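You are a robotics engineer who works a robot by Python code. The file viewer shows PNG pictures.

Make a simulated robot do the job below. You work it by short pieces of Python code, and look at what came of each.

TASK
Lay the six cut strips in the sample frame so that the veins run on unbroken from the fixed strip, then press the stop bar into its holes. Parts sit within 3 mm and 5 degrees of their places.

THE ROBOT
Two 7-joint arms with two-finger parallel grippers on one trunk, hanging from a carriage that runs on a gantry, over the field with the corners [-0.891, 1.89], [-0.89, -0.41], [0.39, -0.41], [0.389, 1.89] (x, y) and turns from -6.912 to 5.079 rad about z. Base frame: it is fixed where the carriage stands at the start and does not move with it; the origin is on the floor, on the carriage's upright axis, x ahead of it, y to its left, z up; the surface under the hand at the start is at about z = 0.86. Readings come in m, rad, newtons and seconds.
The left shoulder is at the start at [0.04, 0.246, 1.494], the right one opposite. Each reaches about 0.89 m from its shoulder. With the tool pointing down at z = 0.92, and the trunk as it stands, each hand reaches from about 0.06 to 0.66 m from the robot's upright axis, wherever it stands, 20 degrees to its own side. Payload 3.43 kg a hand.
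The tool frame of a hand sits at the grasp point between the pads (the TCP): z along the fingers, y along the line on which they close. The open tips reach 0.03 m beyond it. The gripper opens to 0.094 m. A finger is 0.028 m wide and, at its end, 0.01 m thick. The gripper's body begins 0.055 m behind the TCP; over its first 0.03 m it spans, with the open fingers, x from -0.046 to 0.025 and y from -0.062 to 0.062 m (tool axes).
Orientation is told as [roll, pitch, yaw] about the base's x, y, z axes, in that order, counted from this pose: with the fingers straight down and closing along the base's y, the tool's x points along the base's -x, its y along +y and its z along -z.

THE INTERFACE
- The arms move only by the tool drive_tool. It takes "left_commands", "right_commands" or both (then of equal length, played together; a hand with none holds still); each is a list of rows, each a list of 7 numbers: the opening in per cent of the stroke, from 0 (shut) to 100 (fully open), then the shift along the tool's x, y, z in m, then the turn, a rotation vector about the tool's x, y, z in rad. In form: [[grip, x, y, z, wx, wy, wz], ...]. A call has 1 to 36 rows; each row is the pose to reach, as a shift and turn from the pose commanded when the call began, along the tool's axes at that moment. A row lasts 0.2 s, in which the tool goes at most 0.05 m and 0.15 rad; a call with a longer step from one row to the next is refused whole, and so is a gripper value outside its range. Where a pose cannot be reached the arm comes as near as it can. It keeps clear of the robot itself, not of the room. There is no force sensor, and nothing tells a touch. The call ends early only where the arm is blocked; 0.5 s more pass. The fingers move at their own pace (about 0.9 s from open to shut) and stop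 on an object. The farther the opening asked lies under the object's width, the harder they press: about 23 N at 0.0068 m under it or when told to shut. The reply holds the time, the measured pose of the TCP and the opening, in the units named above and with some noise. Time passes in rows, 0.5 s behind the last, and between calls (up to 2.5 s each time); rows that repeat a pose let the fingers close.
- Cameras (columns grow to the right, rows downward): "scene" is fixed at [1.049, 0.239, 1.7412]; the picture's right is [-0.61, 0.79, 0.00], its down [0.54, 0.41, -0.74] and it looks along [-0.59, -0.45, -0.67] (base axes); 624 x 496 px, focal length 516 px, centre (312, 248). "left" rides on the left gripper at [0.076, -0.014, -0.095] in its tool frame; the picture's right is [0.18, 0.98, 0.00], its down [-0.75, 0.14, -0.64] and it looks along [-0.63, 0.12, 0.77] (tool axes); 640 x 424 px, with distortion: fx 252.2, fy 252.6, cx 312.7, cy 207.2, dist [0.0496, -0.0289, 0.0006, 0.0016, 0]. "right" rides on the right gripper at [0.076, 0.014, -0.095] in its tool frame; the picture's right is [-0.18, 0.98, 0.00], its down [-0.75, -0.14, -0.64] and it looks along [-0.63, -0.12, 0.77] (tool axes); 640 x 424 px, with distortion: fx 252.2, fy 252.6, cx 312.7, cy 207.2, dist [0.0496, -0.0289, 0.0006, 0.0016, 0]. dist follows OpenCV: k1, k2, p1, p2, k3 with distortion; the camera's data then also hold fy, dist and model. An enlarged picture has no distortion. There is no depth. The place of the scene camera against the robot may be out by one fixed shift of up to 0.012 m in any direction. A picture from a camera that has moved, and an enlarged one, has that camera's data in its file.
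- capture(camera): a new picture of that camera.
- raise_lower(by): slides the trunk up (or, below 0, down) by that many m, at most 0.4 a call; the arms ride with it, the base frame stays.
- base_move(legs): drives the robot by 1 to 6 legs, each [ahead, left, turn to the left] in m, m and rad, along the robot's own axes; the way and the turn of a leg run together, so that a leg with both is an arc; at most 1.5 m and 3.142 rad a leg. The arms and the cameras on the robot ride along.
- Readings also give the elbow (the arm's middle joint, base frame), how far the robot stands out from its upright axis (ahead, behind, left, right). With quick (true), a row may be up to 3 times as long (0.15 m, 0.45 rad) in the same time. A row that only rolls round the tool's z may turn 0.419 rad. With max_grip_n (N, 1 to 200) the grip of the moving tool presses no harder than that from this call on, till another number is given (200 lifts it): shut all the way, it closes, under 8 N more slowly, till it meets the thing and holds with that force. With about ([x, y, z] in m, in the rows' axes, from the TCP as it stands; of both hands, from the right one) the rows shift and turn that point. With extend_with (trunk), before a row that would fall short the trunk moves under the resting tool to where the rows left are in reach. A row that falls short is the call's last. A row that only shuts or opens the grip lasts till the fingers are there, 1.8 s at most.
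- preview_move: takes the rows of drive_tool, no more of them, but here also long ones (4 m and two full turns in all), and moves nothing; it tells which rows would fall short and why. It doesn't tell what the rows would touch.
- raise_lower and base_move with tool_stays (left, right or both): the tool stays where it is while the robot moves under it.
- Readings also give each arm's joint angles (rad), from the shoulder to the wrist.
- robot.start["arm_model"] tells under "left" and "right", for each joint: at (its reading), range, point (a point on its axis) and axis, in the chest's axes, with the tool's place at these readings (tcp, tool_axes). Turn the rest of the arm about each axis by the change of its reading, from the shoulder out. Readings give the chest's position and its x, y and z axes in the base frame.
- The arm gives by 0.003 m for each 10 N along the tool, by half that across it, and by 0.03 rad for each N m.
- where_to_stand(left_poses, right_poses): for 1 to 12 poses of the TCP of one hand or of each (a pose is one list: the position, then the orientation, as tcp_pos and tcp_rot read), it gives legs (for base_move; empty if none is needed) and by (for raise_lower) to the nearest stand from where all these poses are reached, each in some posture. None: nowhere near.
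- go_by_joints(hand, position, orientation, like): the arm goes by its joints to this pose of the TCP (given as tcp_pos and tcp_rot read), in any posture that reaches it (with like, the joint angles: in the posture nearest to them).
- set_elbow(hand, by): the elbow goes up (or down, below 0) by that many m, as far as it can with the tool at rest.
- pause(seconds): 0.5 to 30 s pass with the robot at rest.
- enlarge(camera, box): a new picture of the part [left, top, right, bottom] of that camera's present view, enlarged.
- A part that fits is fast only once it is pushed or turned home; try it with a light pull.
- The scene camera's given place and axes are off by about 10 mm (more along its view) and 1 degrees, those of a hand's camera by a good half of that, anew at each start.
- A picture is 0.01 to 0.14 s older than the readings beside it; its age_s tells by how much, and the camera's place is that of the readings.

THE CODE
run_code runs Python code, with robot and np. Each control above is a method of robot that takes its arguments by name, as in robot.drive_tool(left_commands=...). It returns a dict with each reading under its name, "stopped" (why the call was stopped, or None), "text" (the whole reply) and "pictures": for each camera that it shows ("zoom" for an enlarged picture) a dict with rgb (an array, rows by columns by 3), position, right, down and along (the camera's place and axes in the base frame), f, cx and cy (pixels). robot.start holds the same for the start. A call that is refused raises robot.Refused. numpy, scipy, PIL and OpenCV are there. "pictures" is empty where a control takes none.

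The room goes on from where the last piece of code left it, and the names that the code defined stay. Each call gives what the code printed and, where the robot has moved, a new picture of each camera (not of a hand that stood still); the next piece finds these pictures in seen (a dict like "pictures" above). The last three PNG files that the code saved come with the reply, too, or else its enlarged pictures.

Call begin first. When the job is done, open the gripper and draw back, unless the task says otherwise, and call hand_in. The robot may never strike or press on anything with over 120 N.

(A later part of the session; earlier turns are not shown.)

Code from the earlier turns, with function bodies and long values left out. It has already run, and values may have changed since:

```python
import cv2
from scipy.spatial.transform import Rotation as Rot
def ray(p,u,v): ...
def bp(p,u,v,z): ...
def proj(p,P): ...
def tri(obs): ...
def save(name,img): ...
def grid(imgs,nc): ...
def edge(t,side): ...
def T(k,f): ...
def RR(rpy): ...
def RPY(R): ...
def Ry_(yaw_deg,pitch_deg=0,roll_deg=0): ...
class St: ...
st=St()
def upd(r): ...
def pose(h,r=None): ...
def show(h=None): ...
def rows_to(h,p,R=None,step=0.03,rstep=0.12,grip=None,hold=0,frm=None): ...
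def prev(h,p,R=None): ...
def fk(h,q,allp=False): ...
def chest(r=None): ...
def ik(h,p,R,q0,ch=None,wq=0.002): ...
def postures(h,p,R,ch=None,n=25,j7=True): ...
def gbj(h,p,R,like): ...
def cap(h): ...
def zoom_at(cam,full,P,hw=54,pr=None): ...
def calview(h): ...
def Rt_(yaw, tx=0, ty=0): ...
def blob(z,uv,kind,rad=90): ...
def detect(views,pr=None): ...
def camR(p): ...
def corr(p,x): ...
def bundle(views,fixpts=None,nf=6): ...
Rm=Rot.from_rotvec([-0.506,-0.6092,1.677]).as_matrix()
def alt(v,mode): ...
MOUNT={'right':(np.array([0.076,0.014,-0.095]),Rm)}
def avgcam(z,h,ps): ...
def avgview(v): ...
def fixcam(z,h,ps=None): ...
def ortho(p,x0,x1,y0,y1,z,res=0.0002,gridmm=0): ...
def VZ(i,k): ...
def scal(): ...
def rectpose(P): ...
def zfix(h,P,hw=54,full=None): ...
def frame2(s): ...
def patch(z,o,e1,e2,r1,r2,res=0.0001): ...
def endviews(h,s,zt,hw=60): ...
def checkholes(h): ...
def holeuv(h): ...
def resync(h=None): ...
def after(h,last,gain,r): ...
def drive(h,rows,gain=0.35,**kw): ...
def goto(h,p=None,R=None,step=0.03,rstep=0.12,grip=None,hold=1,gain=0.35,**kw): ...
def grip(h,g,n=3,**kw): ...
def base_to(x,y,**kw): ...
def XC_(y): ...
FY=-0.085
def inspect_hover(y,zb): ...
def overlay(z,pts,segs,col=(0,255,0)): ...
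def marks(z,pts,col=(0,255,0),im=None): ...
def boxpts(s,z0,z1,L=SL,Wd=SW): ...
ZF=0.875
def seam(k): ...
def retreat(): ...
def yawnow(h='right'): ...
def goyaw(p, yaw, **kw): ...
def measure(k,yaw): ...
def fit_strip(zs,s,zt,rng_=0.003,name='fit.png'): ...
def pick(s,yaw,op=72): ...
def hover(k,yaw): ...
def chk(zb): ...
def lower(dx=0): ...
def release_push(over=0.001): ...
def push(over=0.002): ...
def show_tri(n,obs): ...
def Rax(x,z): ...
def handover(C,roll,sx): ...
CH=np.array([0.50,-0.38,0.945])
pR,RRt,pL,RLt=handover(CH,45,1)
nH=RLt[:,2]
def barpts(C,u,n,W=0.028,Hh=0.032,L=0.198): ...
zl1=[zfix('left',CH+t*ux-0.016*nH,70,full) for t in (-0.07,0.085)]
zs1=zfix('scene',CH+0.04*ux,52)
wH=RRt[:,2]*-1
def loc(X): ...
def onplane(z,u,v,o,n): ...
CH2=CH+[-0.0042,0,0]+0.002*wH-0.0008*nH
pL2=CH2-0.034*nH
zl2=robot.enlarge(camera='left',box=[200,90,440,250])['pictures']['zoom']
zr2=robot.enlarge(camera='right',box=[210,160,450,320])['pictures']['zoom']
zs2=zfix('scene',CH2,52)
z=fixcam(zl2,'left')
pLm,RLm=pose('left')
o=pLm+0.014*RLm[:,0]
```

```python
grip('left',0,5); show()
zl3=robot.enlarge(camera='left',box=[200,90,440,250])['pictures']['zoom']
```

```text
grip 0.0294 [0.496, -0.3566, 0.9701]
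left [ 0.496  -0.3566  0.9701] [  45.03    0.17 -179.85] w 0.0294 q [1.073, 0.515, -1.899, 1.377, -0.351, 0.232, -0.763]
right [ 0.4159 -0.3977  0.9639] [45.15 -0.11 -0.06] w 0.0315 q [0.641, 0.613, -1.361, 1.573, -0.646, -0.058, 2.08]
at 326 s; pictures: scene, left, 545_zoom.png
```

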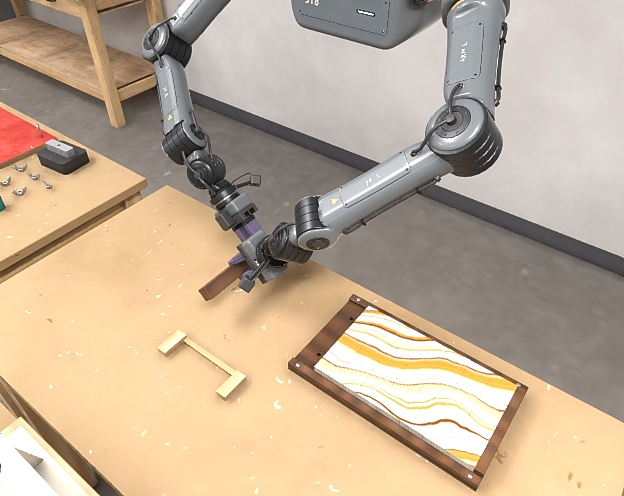

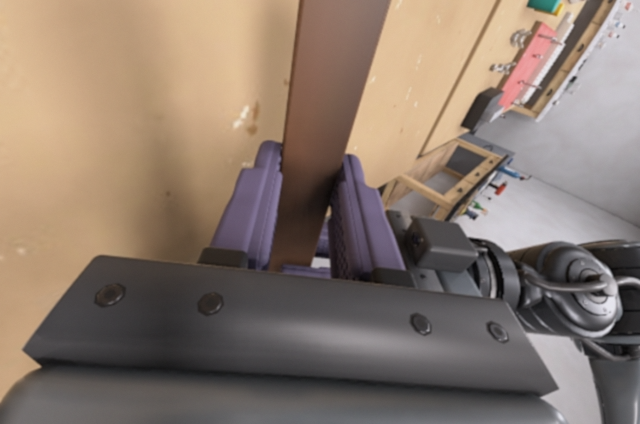

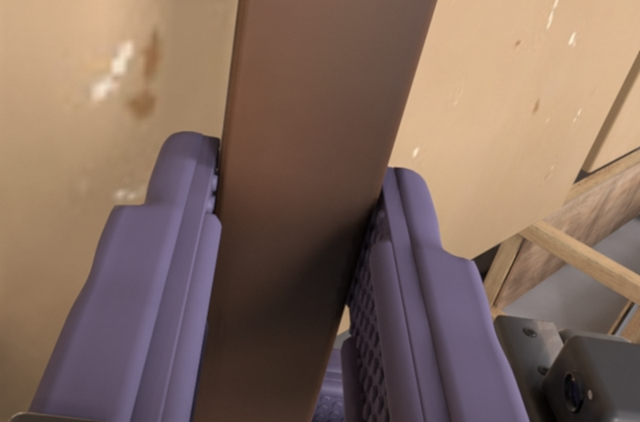

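```python
grip('right',58,3)
p,R=st.cmd['right']
goto('right',p-0.03*R[:,2],step=0.01,hold=0)
goto('right',p-0.10*R[:,2]+[-0.01,0,0],step=0.025)
zl4=robot.enlarge(camera='left',box=[200,90,440,250])['pictures']['zoom']
save('g.png',np.hstack([zl3['rgb'],zl4['rgb']]))
```

```text
grip 0.0545 [0.4158, -0.3976, 0.9639]
r at [ 0.4175 -0.419   0.9835] [44.9 -0.1 -0.1] err mm [ 0.2 -0.2 -0.9] w 0.0545
r at [ 0.4097 -0.4698  1.0334] [45.1 -0.2  0. ] err mm [ 2.5 -1.4 -0.4] w 0.0545
at 330 s; pictures: scene, right, g.png
```

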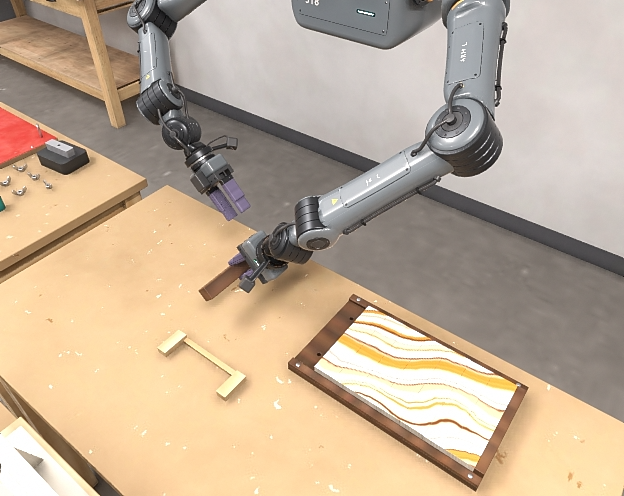

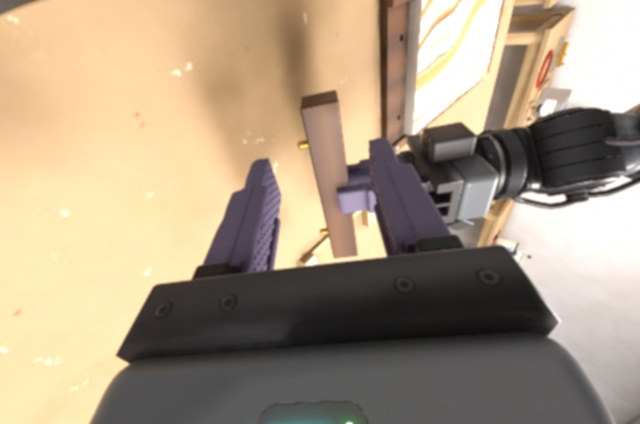

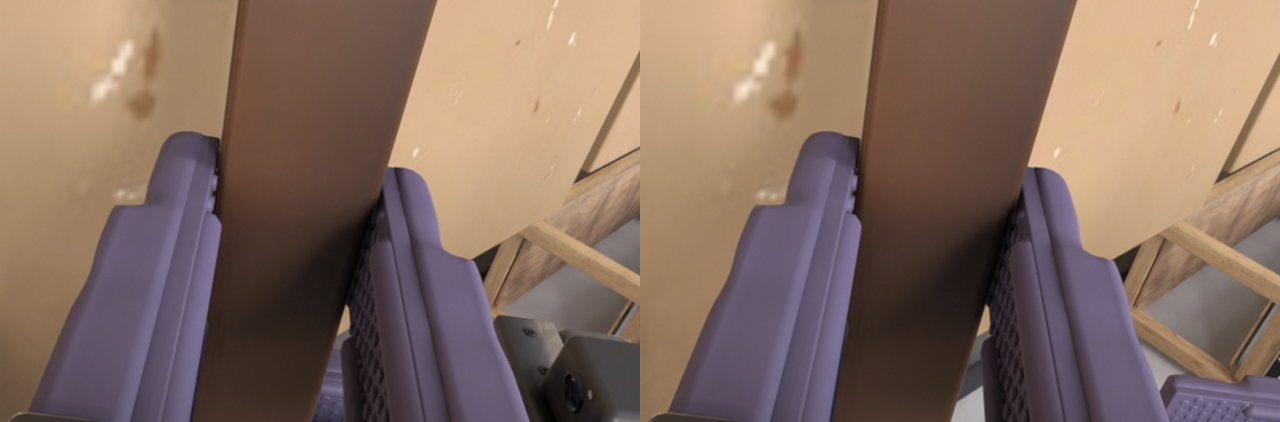

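```python
HC=np.array([0.4694,-0.1299,ZF])
RI=Ry_(180+FY)
goto('left',[0.48,-0.26,1.0],RI,step=0.02,rstep=0.08)
goto('left',[HC[0],HC[1],0.975],RI,step=0.02)
Robs=Ry_(100)@Rot.from_euler('y',np.radians(-42)).as_matrix()
Robs=Rax([0,-0.7,-0.7],[0,np.sin(np.radians(42)),-np.cos(np.radians(42))])
Robs=Rot.from_rotvec(Robs[:,2]*np.radians(-10)).as_matrix()@Robs
print(Robs@Rm, Robs@MOUNT['right'][0])
pobs=np.array([0.475,-0.275,0.975])
print(prev('right',pobs+[0,-0.05,0.03],Robs))
q,e,mg=ik('right',pobs,Robs,np.array(st.r['right_joint angles'])+[0,0,0,0,0,0,-1.5]); print(q.round(2),e,mg)
```

```text
l at [ 0.4805 -0.2596  0.9997] [   0.     0.1 -179.9] err mm [ 0.5  0.4 -0.3] w 0.0294
l at [ 0.4704 -0.1297  0.9758] [  0.   0. 180.] err mm [1.  0.2 0.8] w 0.0294
[[-0.9999  0.0089  0.0069]
 [ 0.0081  0.14    0.9901]
 [ 0.0079  0.9901 -0.1401]] [-0.0006 -0.121   0.0189]
every row is in reach
[ 0.81  0.24 -1.44  1.24 -0.7  -0.09  0.44] 2.6928681490522065e-05 0.6383592665928675
at 334 s; pictures: scene, left
```

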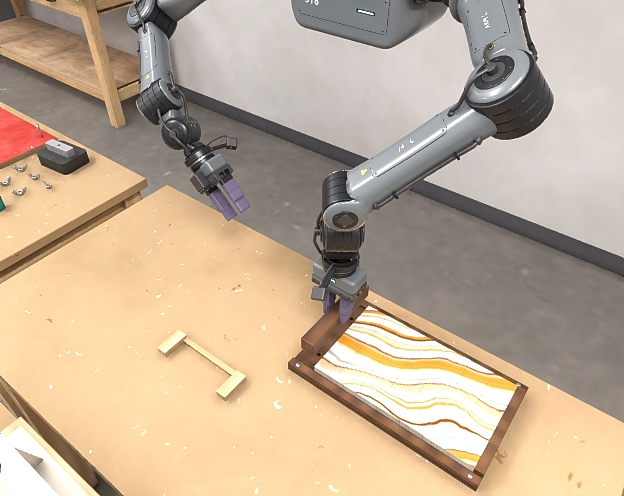

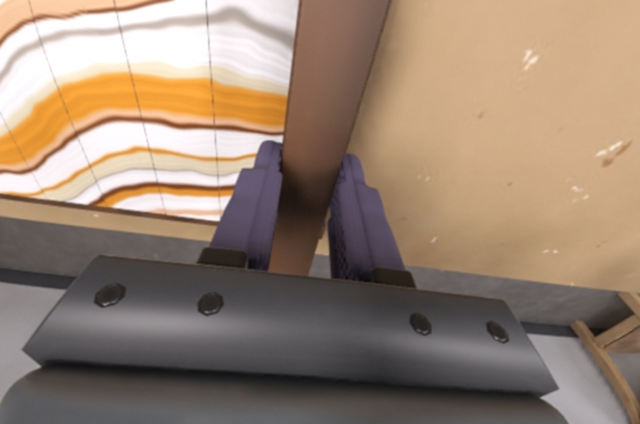

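```python
goto('right',pobs+[0,-0.08,0.04],Robs,grip=100,step=0.03,rstep=0.12)
goto('right',pobs,Robs,step=0.02)
def sideview(zc=0.89,hw=54):
    full=cap('right')
    return [zfix('right',np.array([x,-0.13,zc]),hw,full) for x in (0.4094,0.5292)]
def up(im): return np.ascontiguousarray(im[::-1,::-1])
zz=sideview(0.905,70)
P=[[x,-0.1299,z] for x in (0.4094,0.5293) for z in (ZF,0.975-0.061,0.975-0.049)]
save('g.png',np.hstack([marks(z,P) for z in zz]))
```

```text
r at [ 0.4766 -0.3549  1.0148] [ -8.5 -41.4 103.4] err mm [ 1.6  0.1 -0.2] w 0.0941
r at [ 0.4744 -0.2743  0.9751] [ -8.6 -41.  103.4] err mm [-0.6  0.7  0.1] w 0.0941
at 339 s; pictures: scene, right, g.png
```

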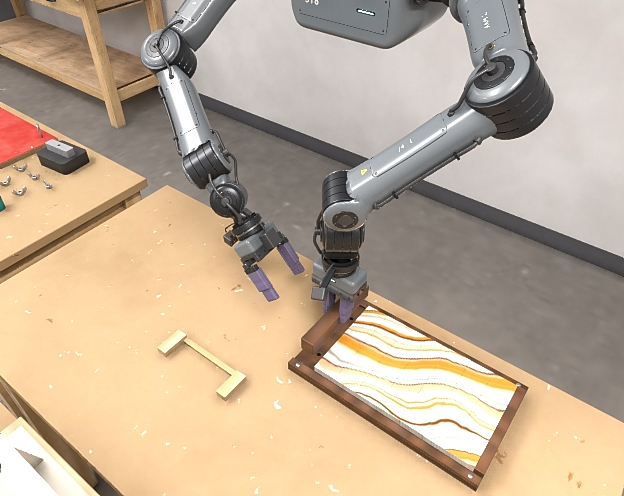

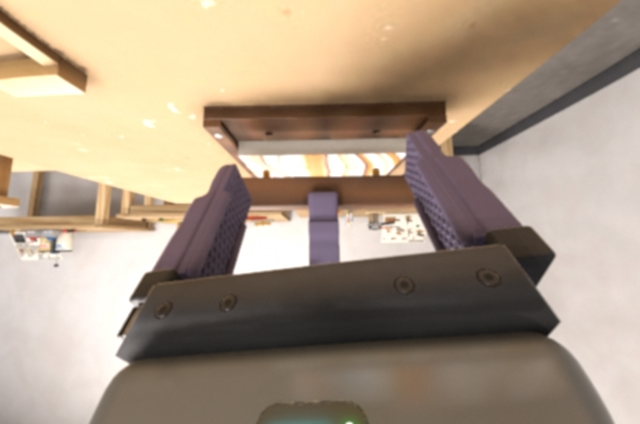

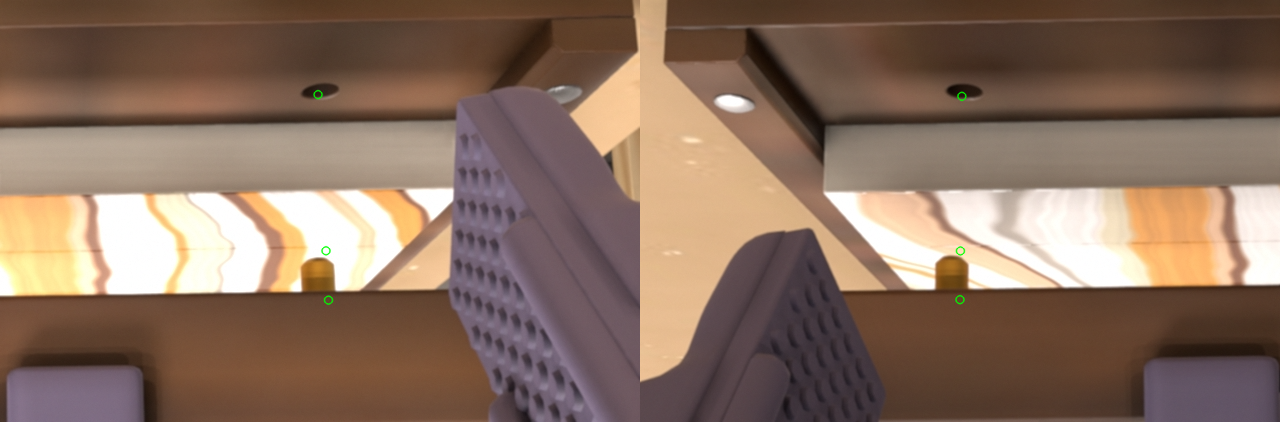

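```python
goto('left',st.cmd['left'][0]+[-0.0025,0,-0.032],RI,step=0.008,gain=0)
def allviews():
    zz=sideview(0.885,54)
    full=cap('left')
    zl=[zfix('left',np.array([x,-0.113,0.893]),54,full) for x in (0.535,0.41)]
    zs=zfix('scene',np.array([0.55,-0.13,0.89]),52)
    return zz,zl,zs
zz,zl,zs=allviews()
save('g.png',grid([z['rgb'] for z in zz+zl]+[zs['rgb'][:422]],2))
```

```text
l at [ 0.4679 -0.1284  0.9424] [  0.    0.1 180. ] err mm [ 0.6  1.4 -0.9] w 0.0294
at 341 s; pictures: scene, left, g.png
```

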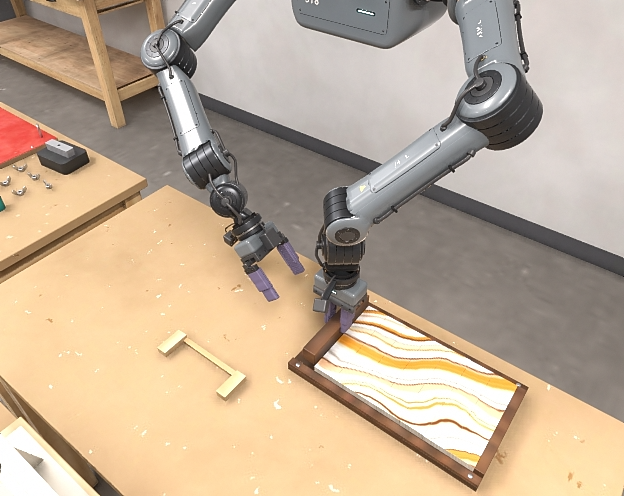

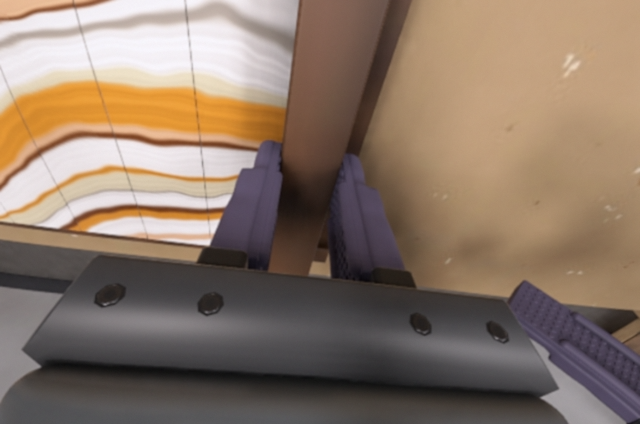

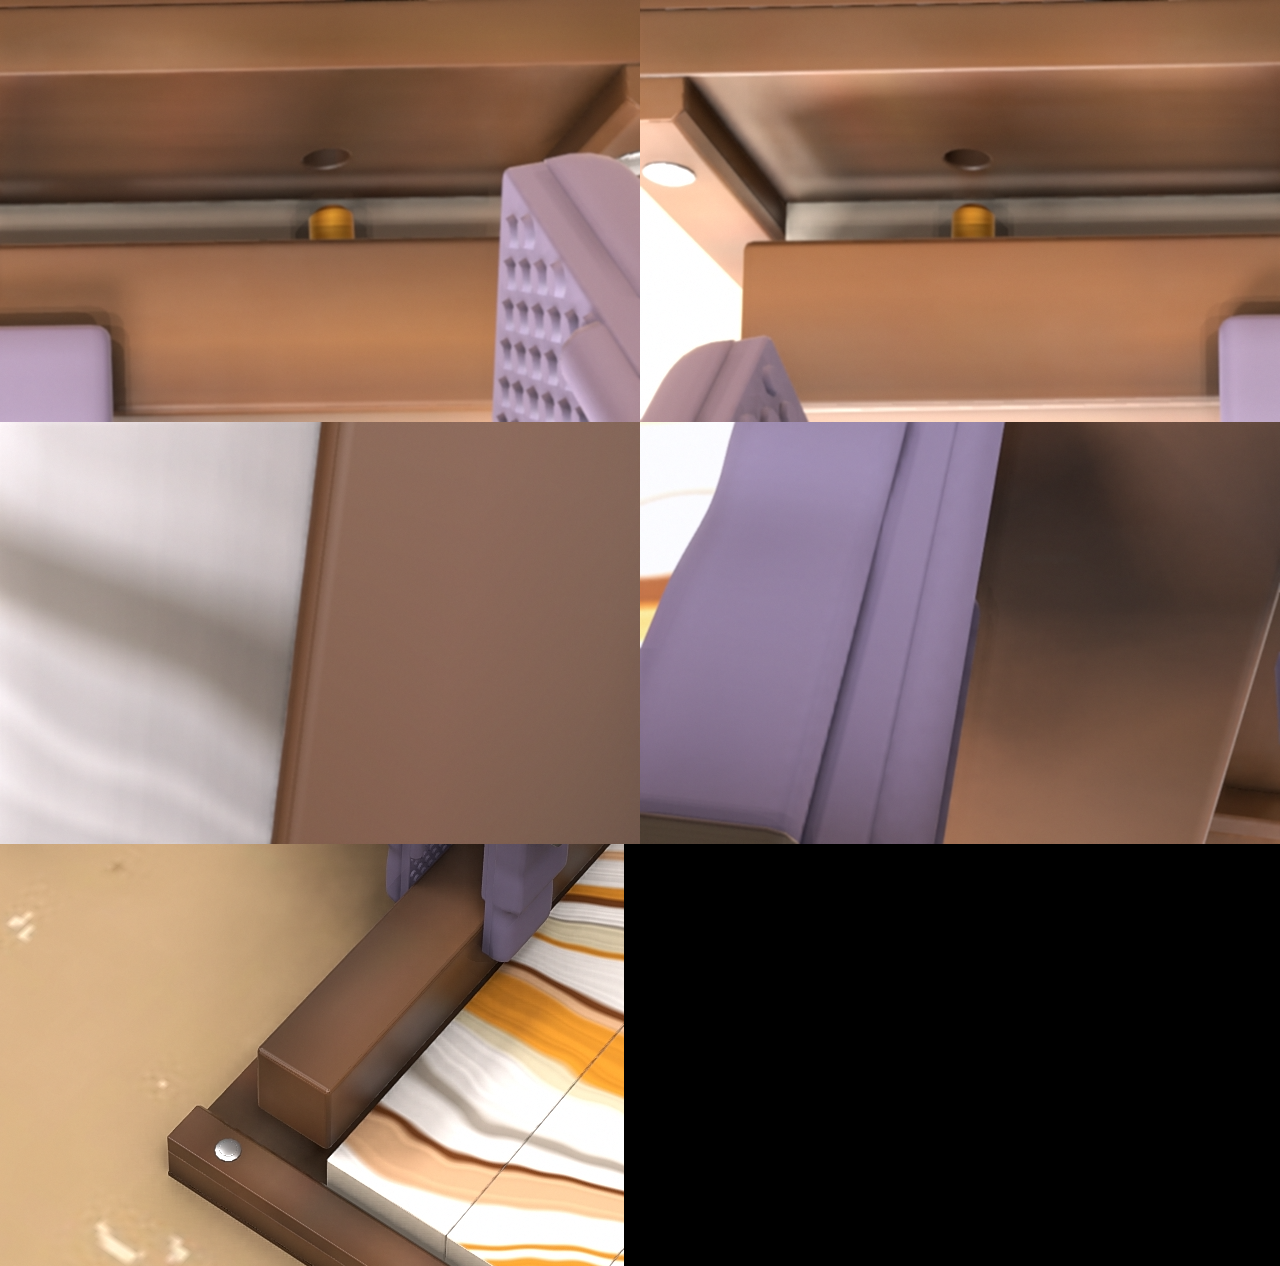

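```python
goto('left',st.cmd['left'][0]+[0.0007,-0.0014,-0.006],RI,step=0.003,gain=0)
def pinview():
    zz=sideview(0.88,54); zs=zfix('scene',np.array([0.56,-0.125,0.89]),52)
    ims=[]
    for z,x in zip(zz,(0.4094,0.5292)):
        uv=proj(z,[x,-0.1299,ZF-0.001]); u0,v0=int(uv[0])-80,int(uv[1])-40
        ims.append(cv2.resize(z['rgb'][v0:v0+120,u0:u0+160],None,fx=4,fy=4,interpolation=cv2.INTER_CUBIC)); z['o']=(u0,v0)
    uv=proj(zs,[0.569,-0.118,0.893]); u0,v0=int(uv[0])-80,int(uv[1])-70; zs['o']=(u0,v0)
    ims.append(cv2.resize(zs['rgb'][v0:v0+120,u0:u0+160],None,fx=4,fy=4,interpolation=cv2.INTER_CUBIC))
    zl=robot.enlarge(camera='left',box=[200,0,440,160])['pictures']['zoom']; ims.append(zl['rgb'])
    save('g.png',grid(ims,2)); return zz,zs,zl
zz,zs,zl=pinview()
```

```text
l at [ 0.4688 -0.1312  0.9356] [  0.    0.1 180. ] err mm [ 0.9  0.  -1.7] w 0.0294
at 342 s; pictures: scene, left, g.png
```

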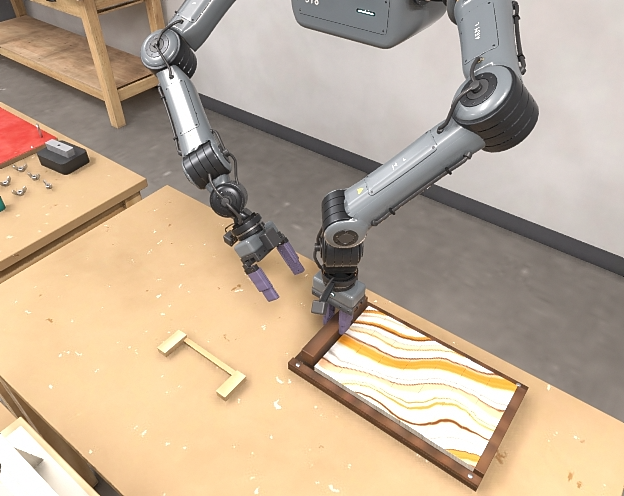

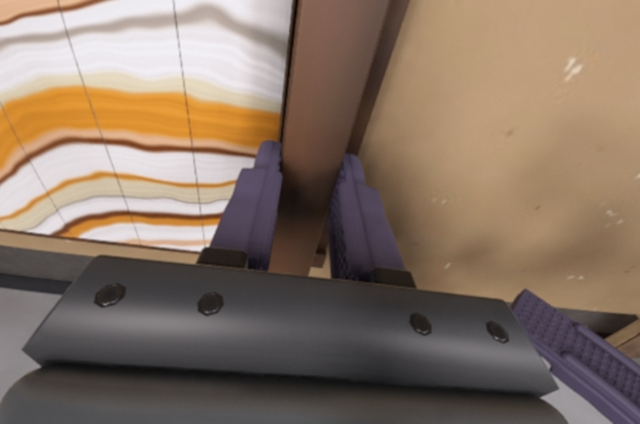

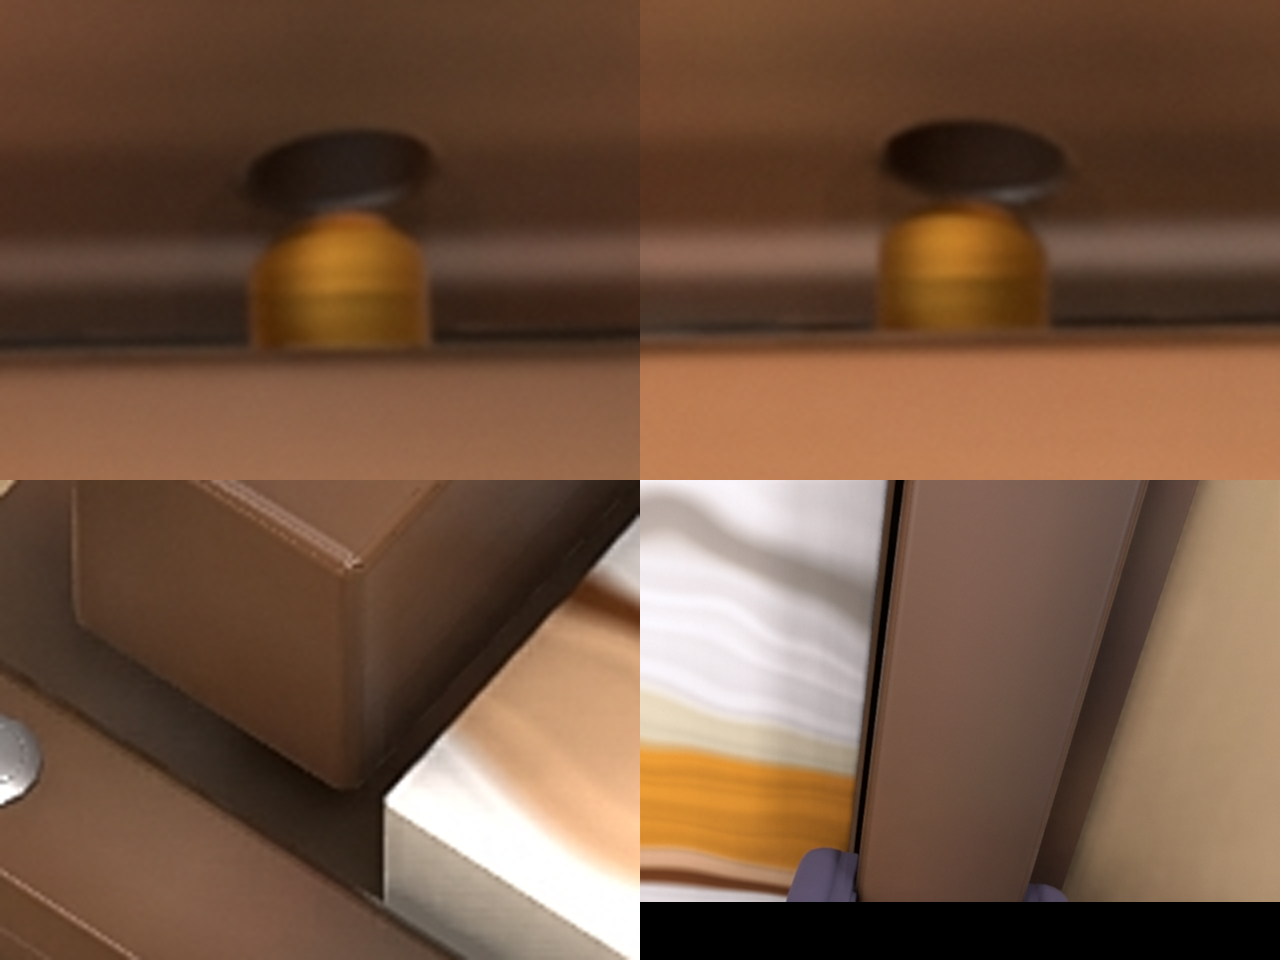

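```python
z=fixcam(zl,'left'); pl_=pose('left')[0]
ztop=0.9356-0.0168
im=zl['rgb'].astype(float)
for v in (10,120,240,340):
    row=im[v-3:v+4].mean(0).sum(1); g=np.gradient(row)
    u1=190+np.argmin(g[190:270]); u2=u1+3+np.argmax(g[u1+3:u1+30])
    print(v,u1,u2,'strip',bp(z,u1,v,0.893),'bar',bp(z,u2,v,ztop-0.001))
print('bar other edge',bp(z,1149-640,2,ztop-0.001),bp(z,1033-640,880-480,ztop-0.001))
print('frame edge',bp(z,1198-640,2,ZF),bp(z,1065-640,890-480,ZF))
o=zs['o']
f=lambda u,v,zz_: bp(zs,o[0]+(u+0.5)/4-0.5,o[1]+(v+0.5)/4-0.5,zz_)
print('scene: strip corner',f(386,797-480,0.893),'bar top corner',f(355,565-480,ztop))
```

```text
10 246 262 strip [ 0.537  -0.1132  0.893 ] bar [ 0.5384 -0.1167  0.9178]
120 241 249 strip [ 0.5225 -0.1142  0.893 ] bar [ 0.5264 -0.1167  0.9178]
240 222 235 strip [ 0.5029 -0.1132  0.893 ] bar [ 0.5107 -0.1166  0.9178]
340 217 223 strip [ 0.4835 -0.1143  0.893 ] bar [ 0.4947 -0.1166  0.9178]
bar other edge [ 0.5448 -0.1467  0.9178] [ 0.4893 -0.1472  0.9178]
frame edge [ 0.5472 -0.1651  0.875 ] [ 0.4671 -0.166   0.875 ]
scene: strip corner [ 0.5686 -0.112   0.893 ] bar top corner [ 0.567  -0.1167  0.9188]
at 342 s; pictures: none, as the robot has not moved
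```

```python
goto('left',st.cmd['left'][0]+[-0.0002,0.0005,-0.0015],RI,step=0.002,gain=0,hold=0)
goto('left',st.cmd['left'][0]+[0,0,-0.004],RI,step=0.0015,gain=0)
print(st.cmd['left'][0])
zz,zs,zl=pinview()
```

```text
l at [ 0.4683 -0.1302  0.936 ] [  0.    0.1 180. ] err mm [0.5 0.5 0.2] w 0.0294
l at [ 0.4684 -0.1312  0.9331] [   0.     0.1 -179.9] err mm [ 0.6 -0.5  1.3] w 0.0294
[ 0.4677 -0.1307  0.9318]
at 343 s; pictures: scene, left, g.png
```

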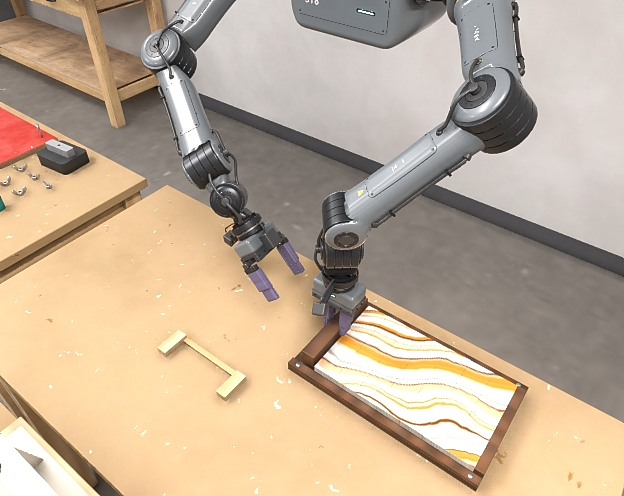

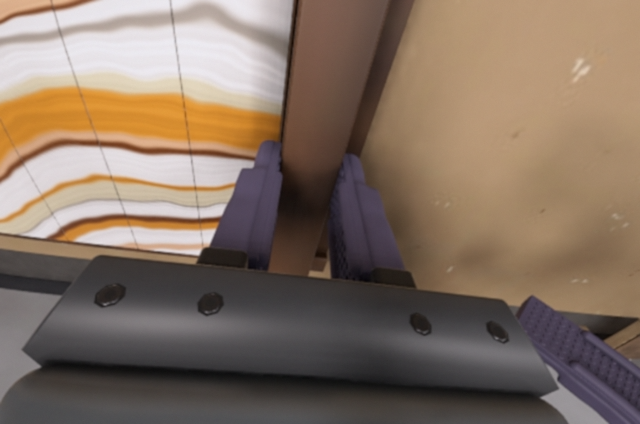

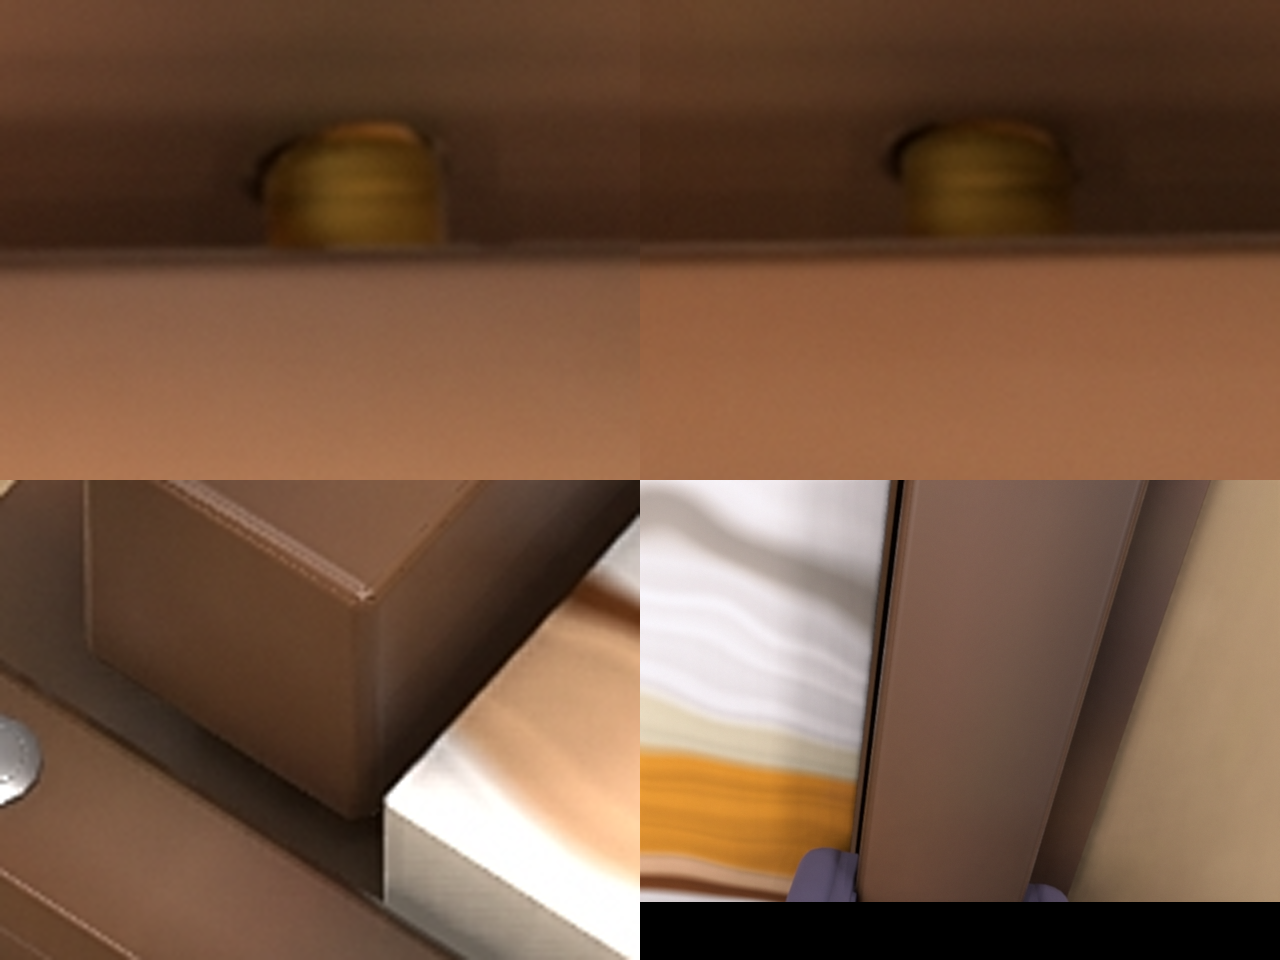

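```python
goto('left',st.cmd['left'][0]+[0.0004,0.0,-0.004],RI,step=0.001,gain=0)
print(st.cmd['left'][0])
zz,zs,zl=pinview()
```

```text
l at [ 0.4683 -0.1298  0.9289] [   0.2   -0.1 -179.9] err mm [0.1 0.9 1.1] w 0.0294
[ 0.4682 -0.1307  0.9278]
at 344 s; pictures: scene, g.png
```

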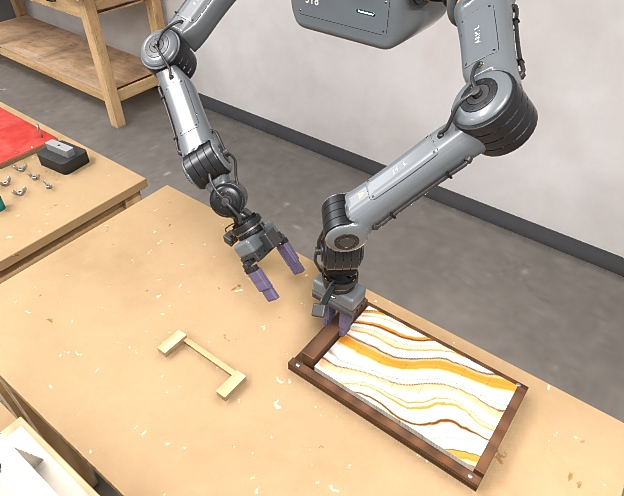

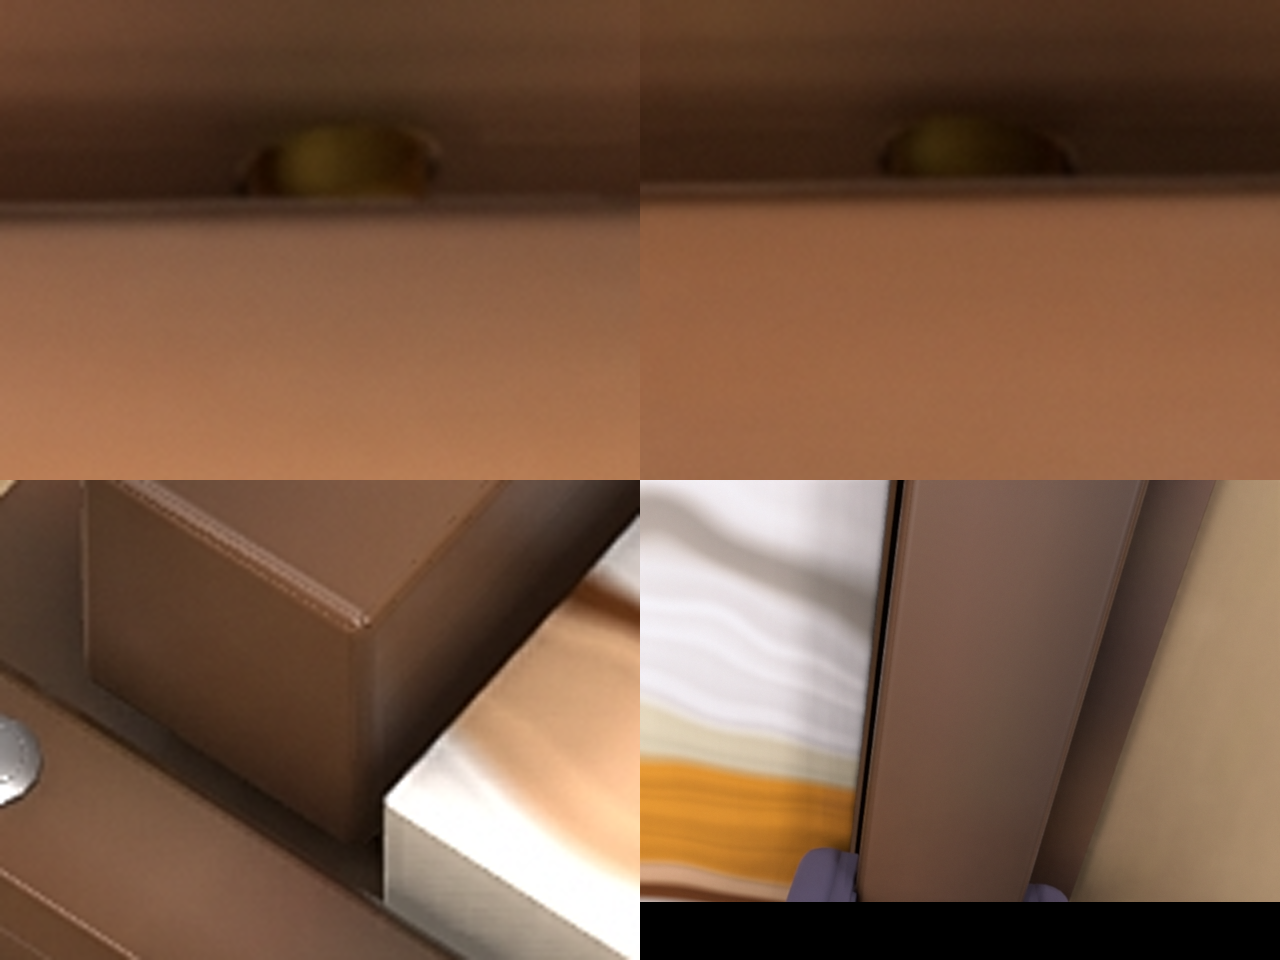

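```python
goto('left',st.cmd['left'][0]+[0.0,0.0,-0.004],RI,step=0.001,gain=0)
print(st.cmd['left'][0])
def gapview():
    zz=sideview(0.888,54); ims=[]
    for z,x in zip(zz,(0.4094,0.5292)):
        im,a,b=patch(z,np.array([x,-0.1449,0]),np.array([0,0,-1.]),np.array([1.,0,0]),(-0.922,-0.868),(-0.04,0.04),0.000125)
        im=np.clip(255*(im/255.)**0.7,0,255).astype(np.uint8)
        for zt in np.arange(0.870,0.921,0.005):
            i=int(round((-zt-a[0])/0.000125)); cv2.line(im,(300,i),(330,i),(0,255,0),1); cv2.putText(im,f'{zt*1000:.0f}',(335,i+4),0,0.4,(0,255,0),1)
        ims.append(im)
    zs=zfix('scene',np.array([0.53,-0.125,0.89]),52)
    save('g.png',grid(ims+[zs['rgb'][:432]],2)); return zz,zs
zz,zs=gapview()
```

```text
l at [ 0.4685 -0.1298  0.9268] [   0.1   -0.1 -179.9] err mm [0.4 0.9 3. ] w 0.0294
[ 0.4682 -0.1307  0.9238]
at 345 s; pictures: scene, g.png
```

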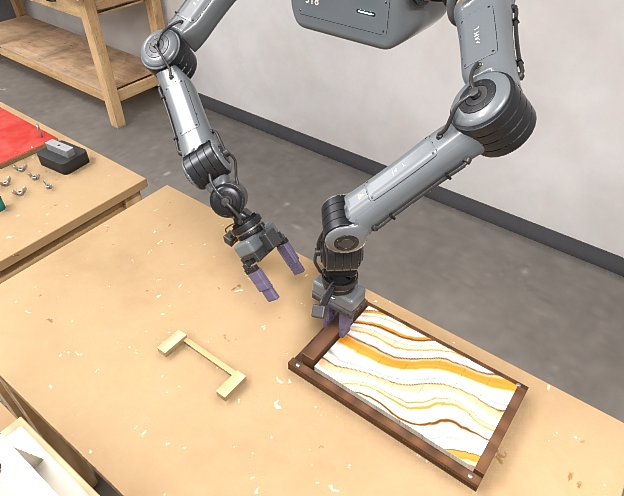

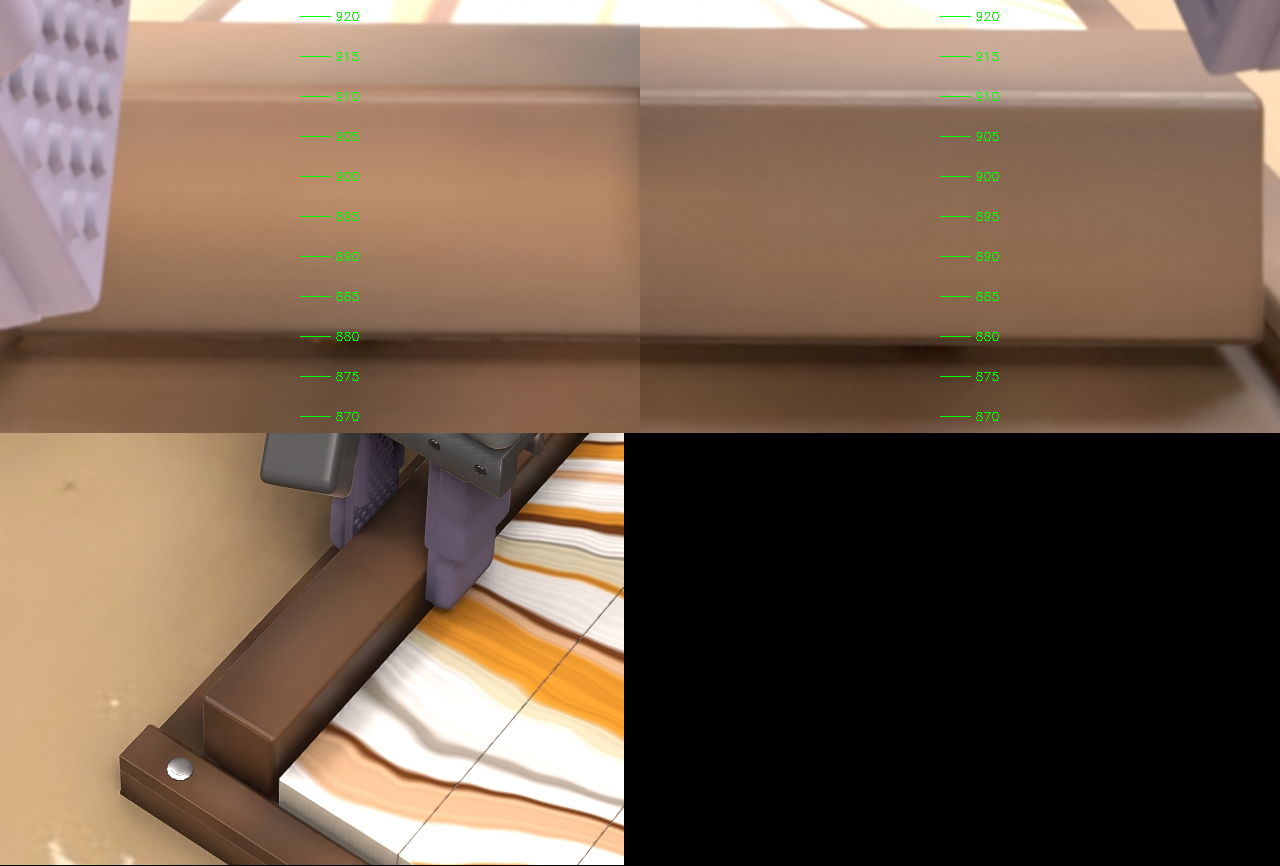

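```python
goto('left',st.cmd['left'][0]+[0,0,0.002],gain=0)
grip('left',46,3)
goto('left',[HC[0],HC[1],0.958],RI,step=0.01)
grip('left',0,4)
goto('left',[HC[0],HC[1],0.946],RI,step=0.006)
goto('left',[HC[0],HC[1],0.935],RI,step=0.002,gain=0)
zz,zs=gapview()
```

```text
l at [ 0.4685 -0.1298  0.9268] [   0.1   -0.1 -179.9] err mm [0.4 0.9 1. ] w 0.0294
grip 0.0433 [0.4672, -0.1308, 0.9261]
l at [ 0.4695 -0.1293  0.9573] [   0.1    0.1 -179.9] err mm [ 0.1  0.6 -0.7] w 0.0433
grip 0.0001 [0.4695, -0.1293, 0.9573]
l at [ 0.4699 -0.1297  0.9459] [  0.   -0.1 179.7] err mm [ 0.5  0.2 -0.1] w 0.0001
l at [ 0.4695 -0.1297  0.9406] [  0.1  -0.2 179.8] err mm [0.1 0.2 5.6] w 0.0001
at 352 s; pictures: scene, left, g.png
```

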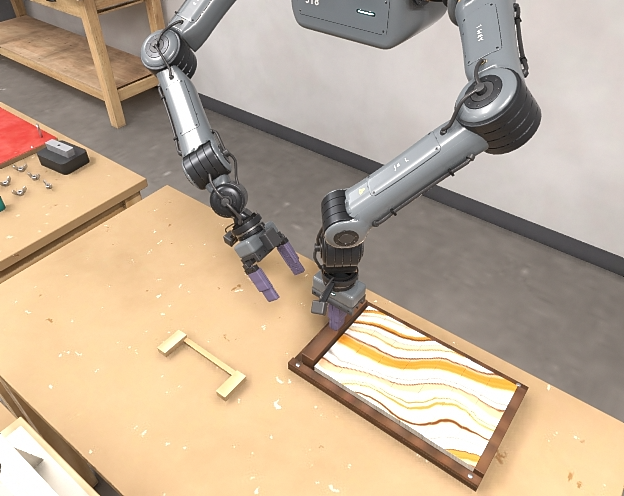

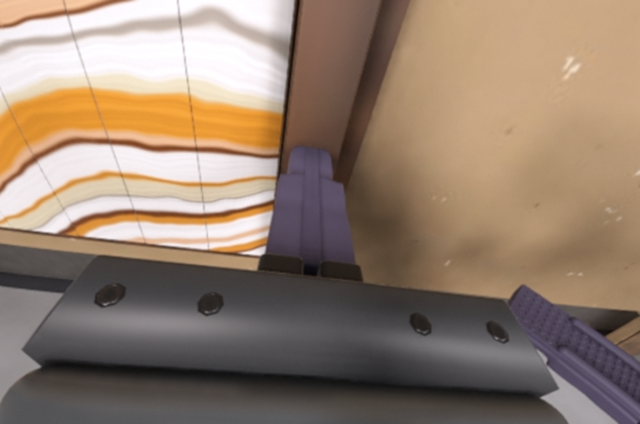

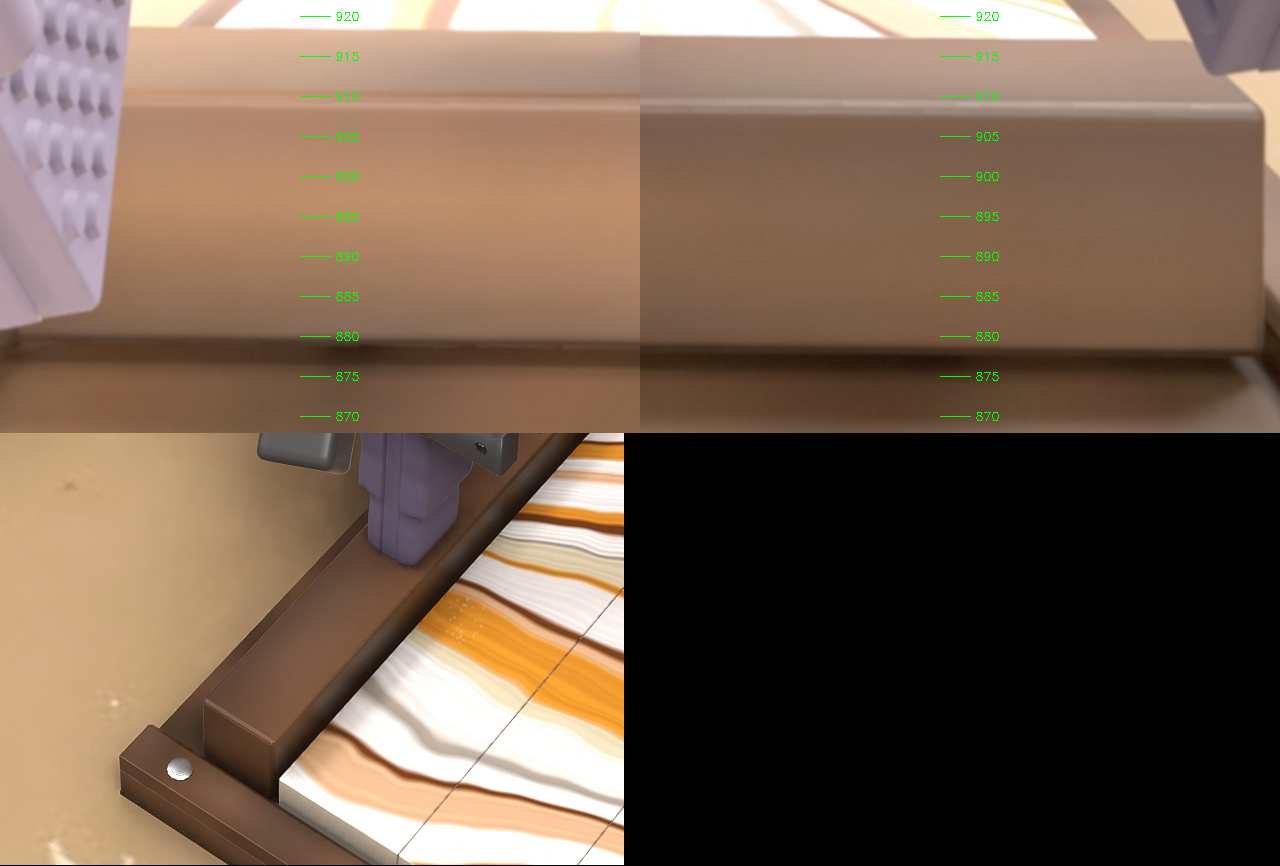

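```python
goto('left',[HC[0],HC[1],0.930],RI,step=0.0015,gain=0,hold=2)
zz,zs=gapview()
```

```text
l at [ 0.4698 -0.1305  0.9365] [  0.1  -0.1 179.8] err mm [ 0.4 -0.6  6.5] w 0.0001
at 354 s; pictures: scene, left, g.png
```

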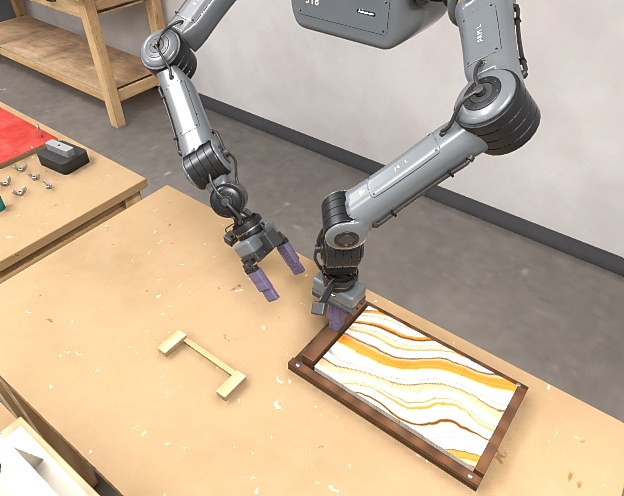

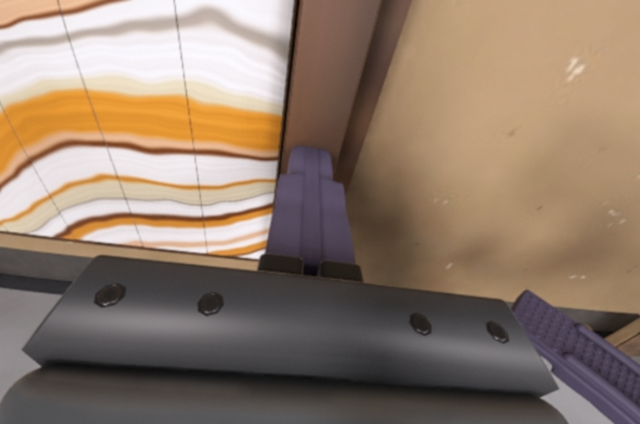

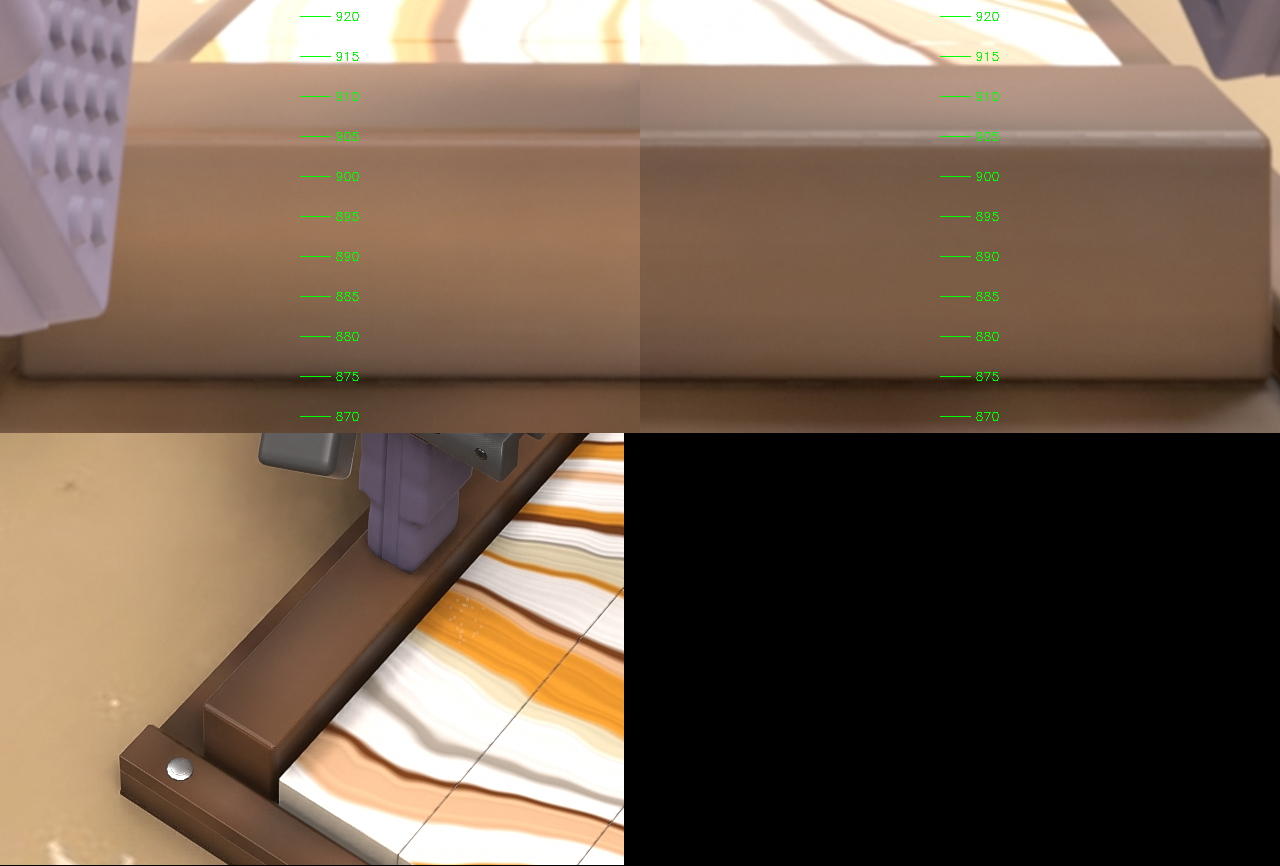

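```python
zs_a=zs
goto('left',[HC[0],HC[1],0.926],RI,step=0.0015,gain=0,hold=2)
zz,zs=gapview()
def shift(a,b,box):
    l,t,r,bt=box
    A=a['rgb'][t:bt,l:r].astype(np.float32).mean(2);B=b['rgb'][t:bt,l:r].astype(np.float32).mean(2)
    w=np.eye(2,3,dtype=np.float32)
    cc,w=cv2.findTransformECC(A,B,w,cv2.MOTION_TRANSLATION); return w[:,2].round(2),round(cc,3)
print('bar end shift px (1 mm = 1.8 px)',shift(zs_a,zs,(225,255,272,330)))
```

```text
l at [ 0.4698 -0.1305  0.9364] [  0.1  -0.1 179.8] err mm [ 0.4 -0.6 10.4] w 0.0001
bar end shift px (1 mm = 1.8 px) (array([0.04, 0.03], dtype=float32), 1.0)
at 355 s; pictures: scene, g.png
```

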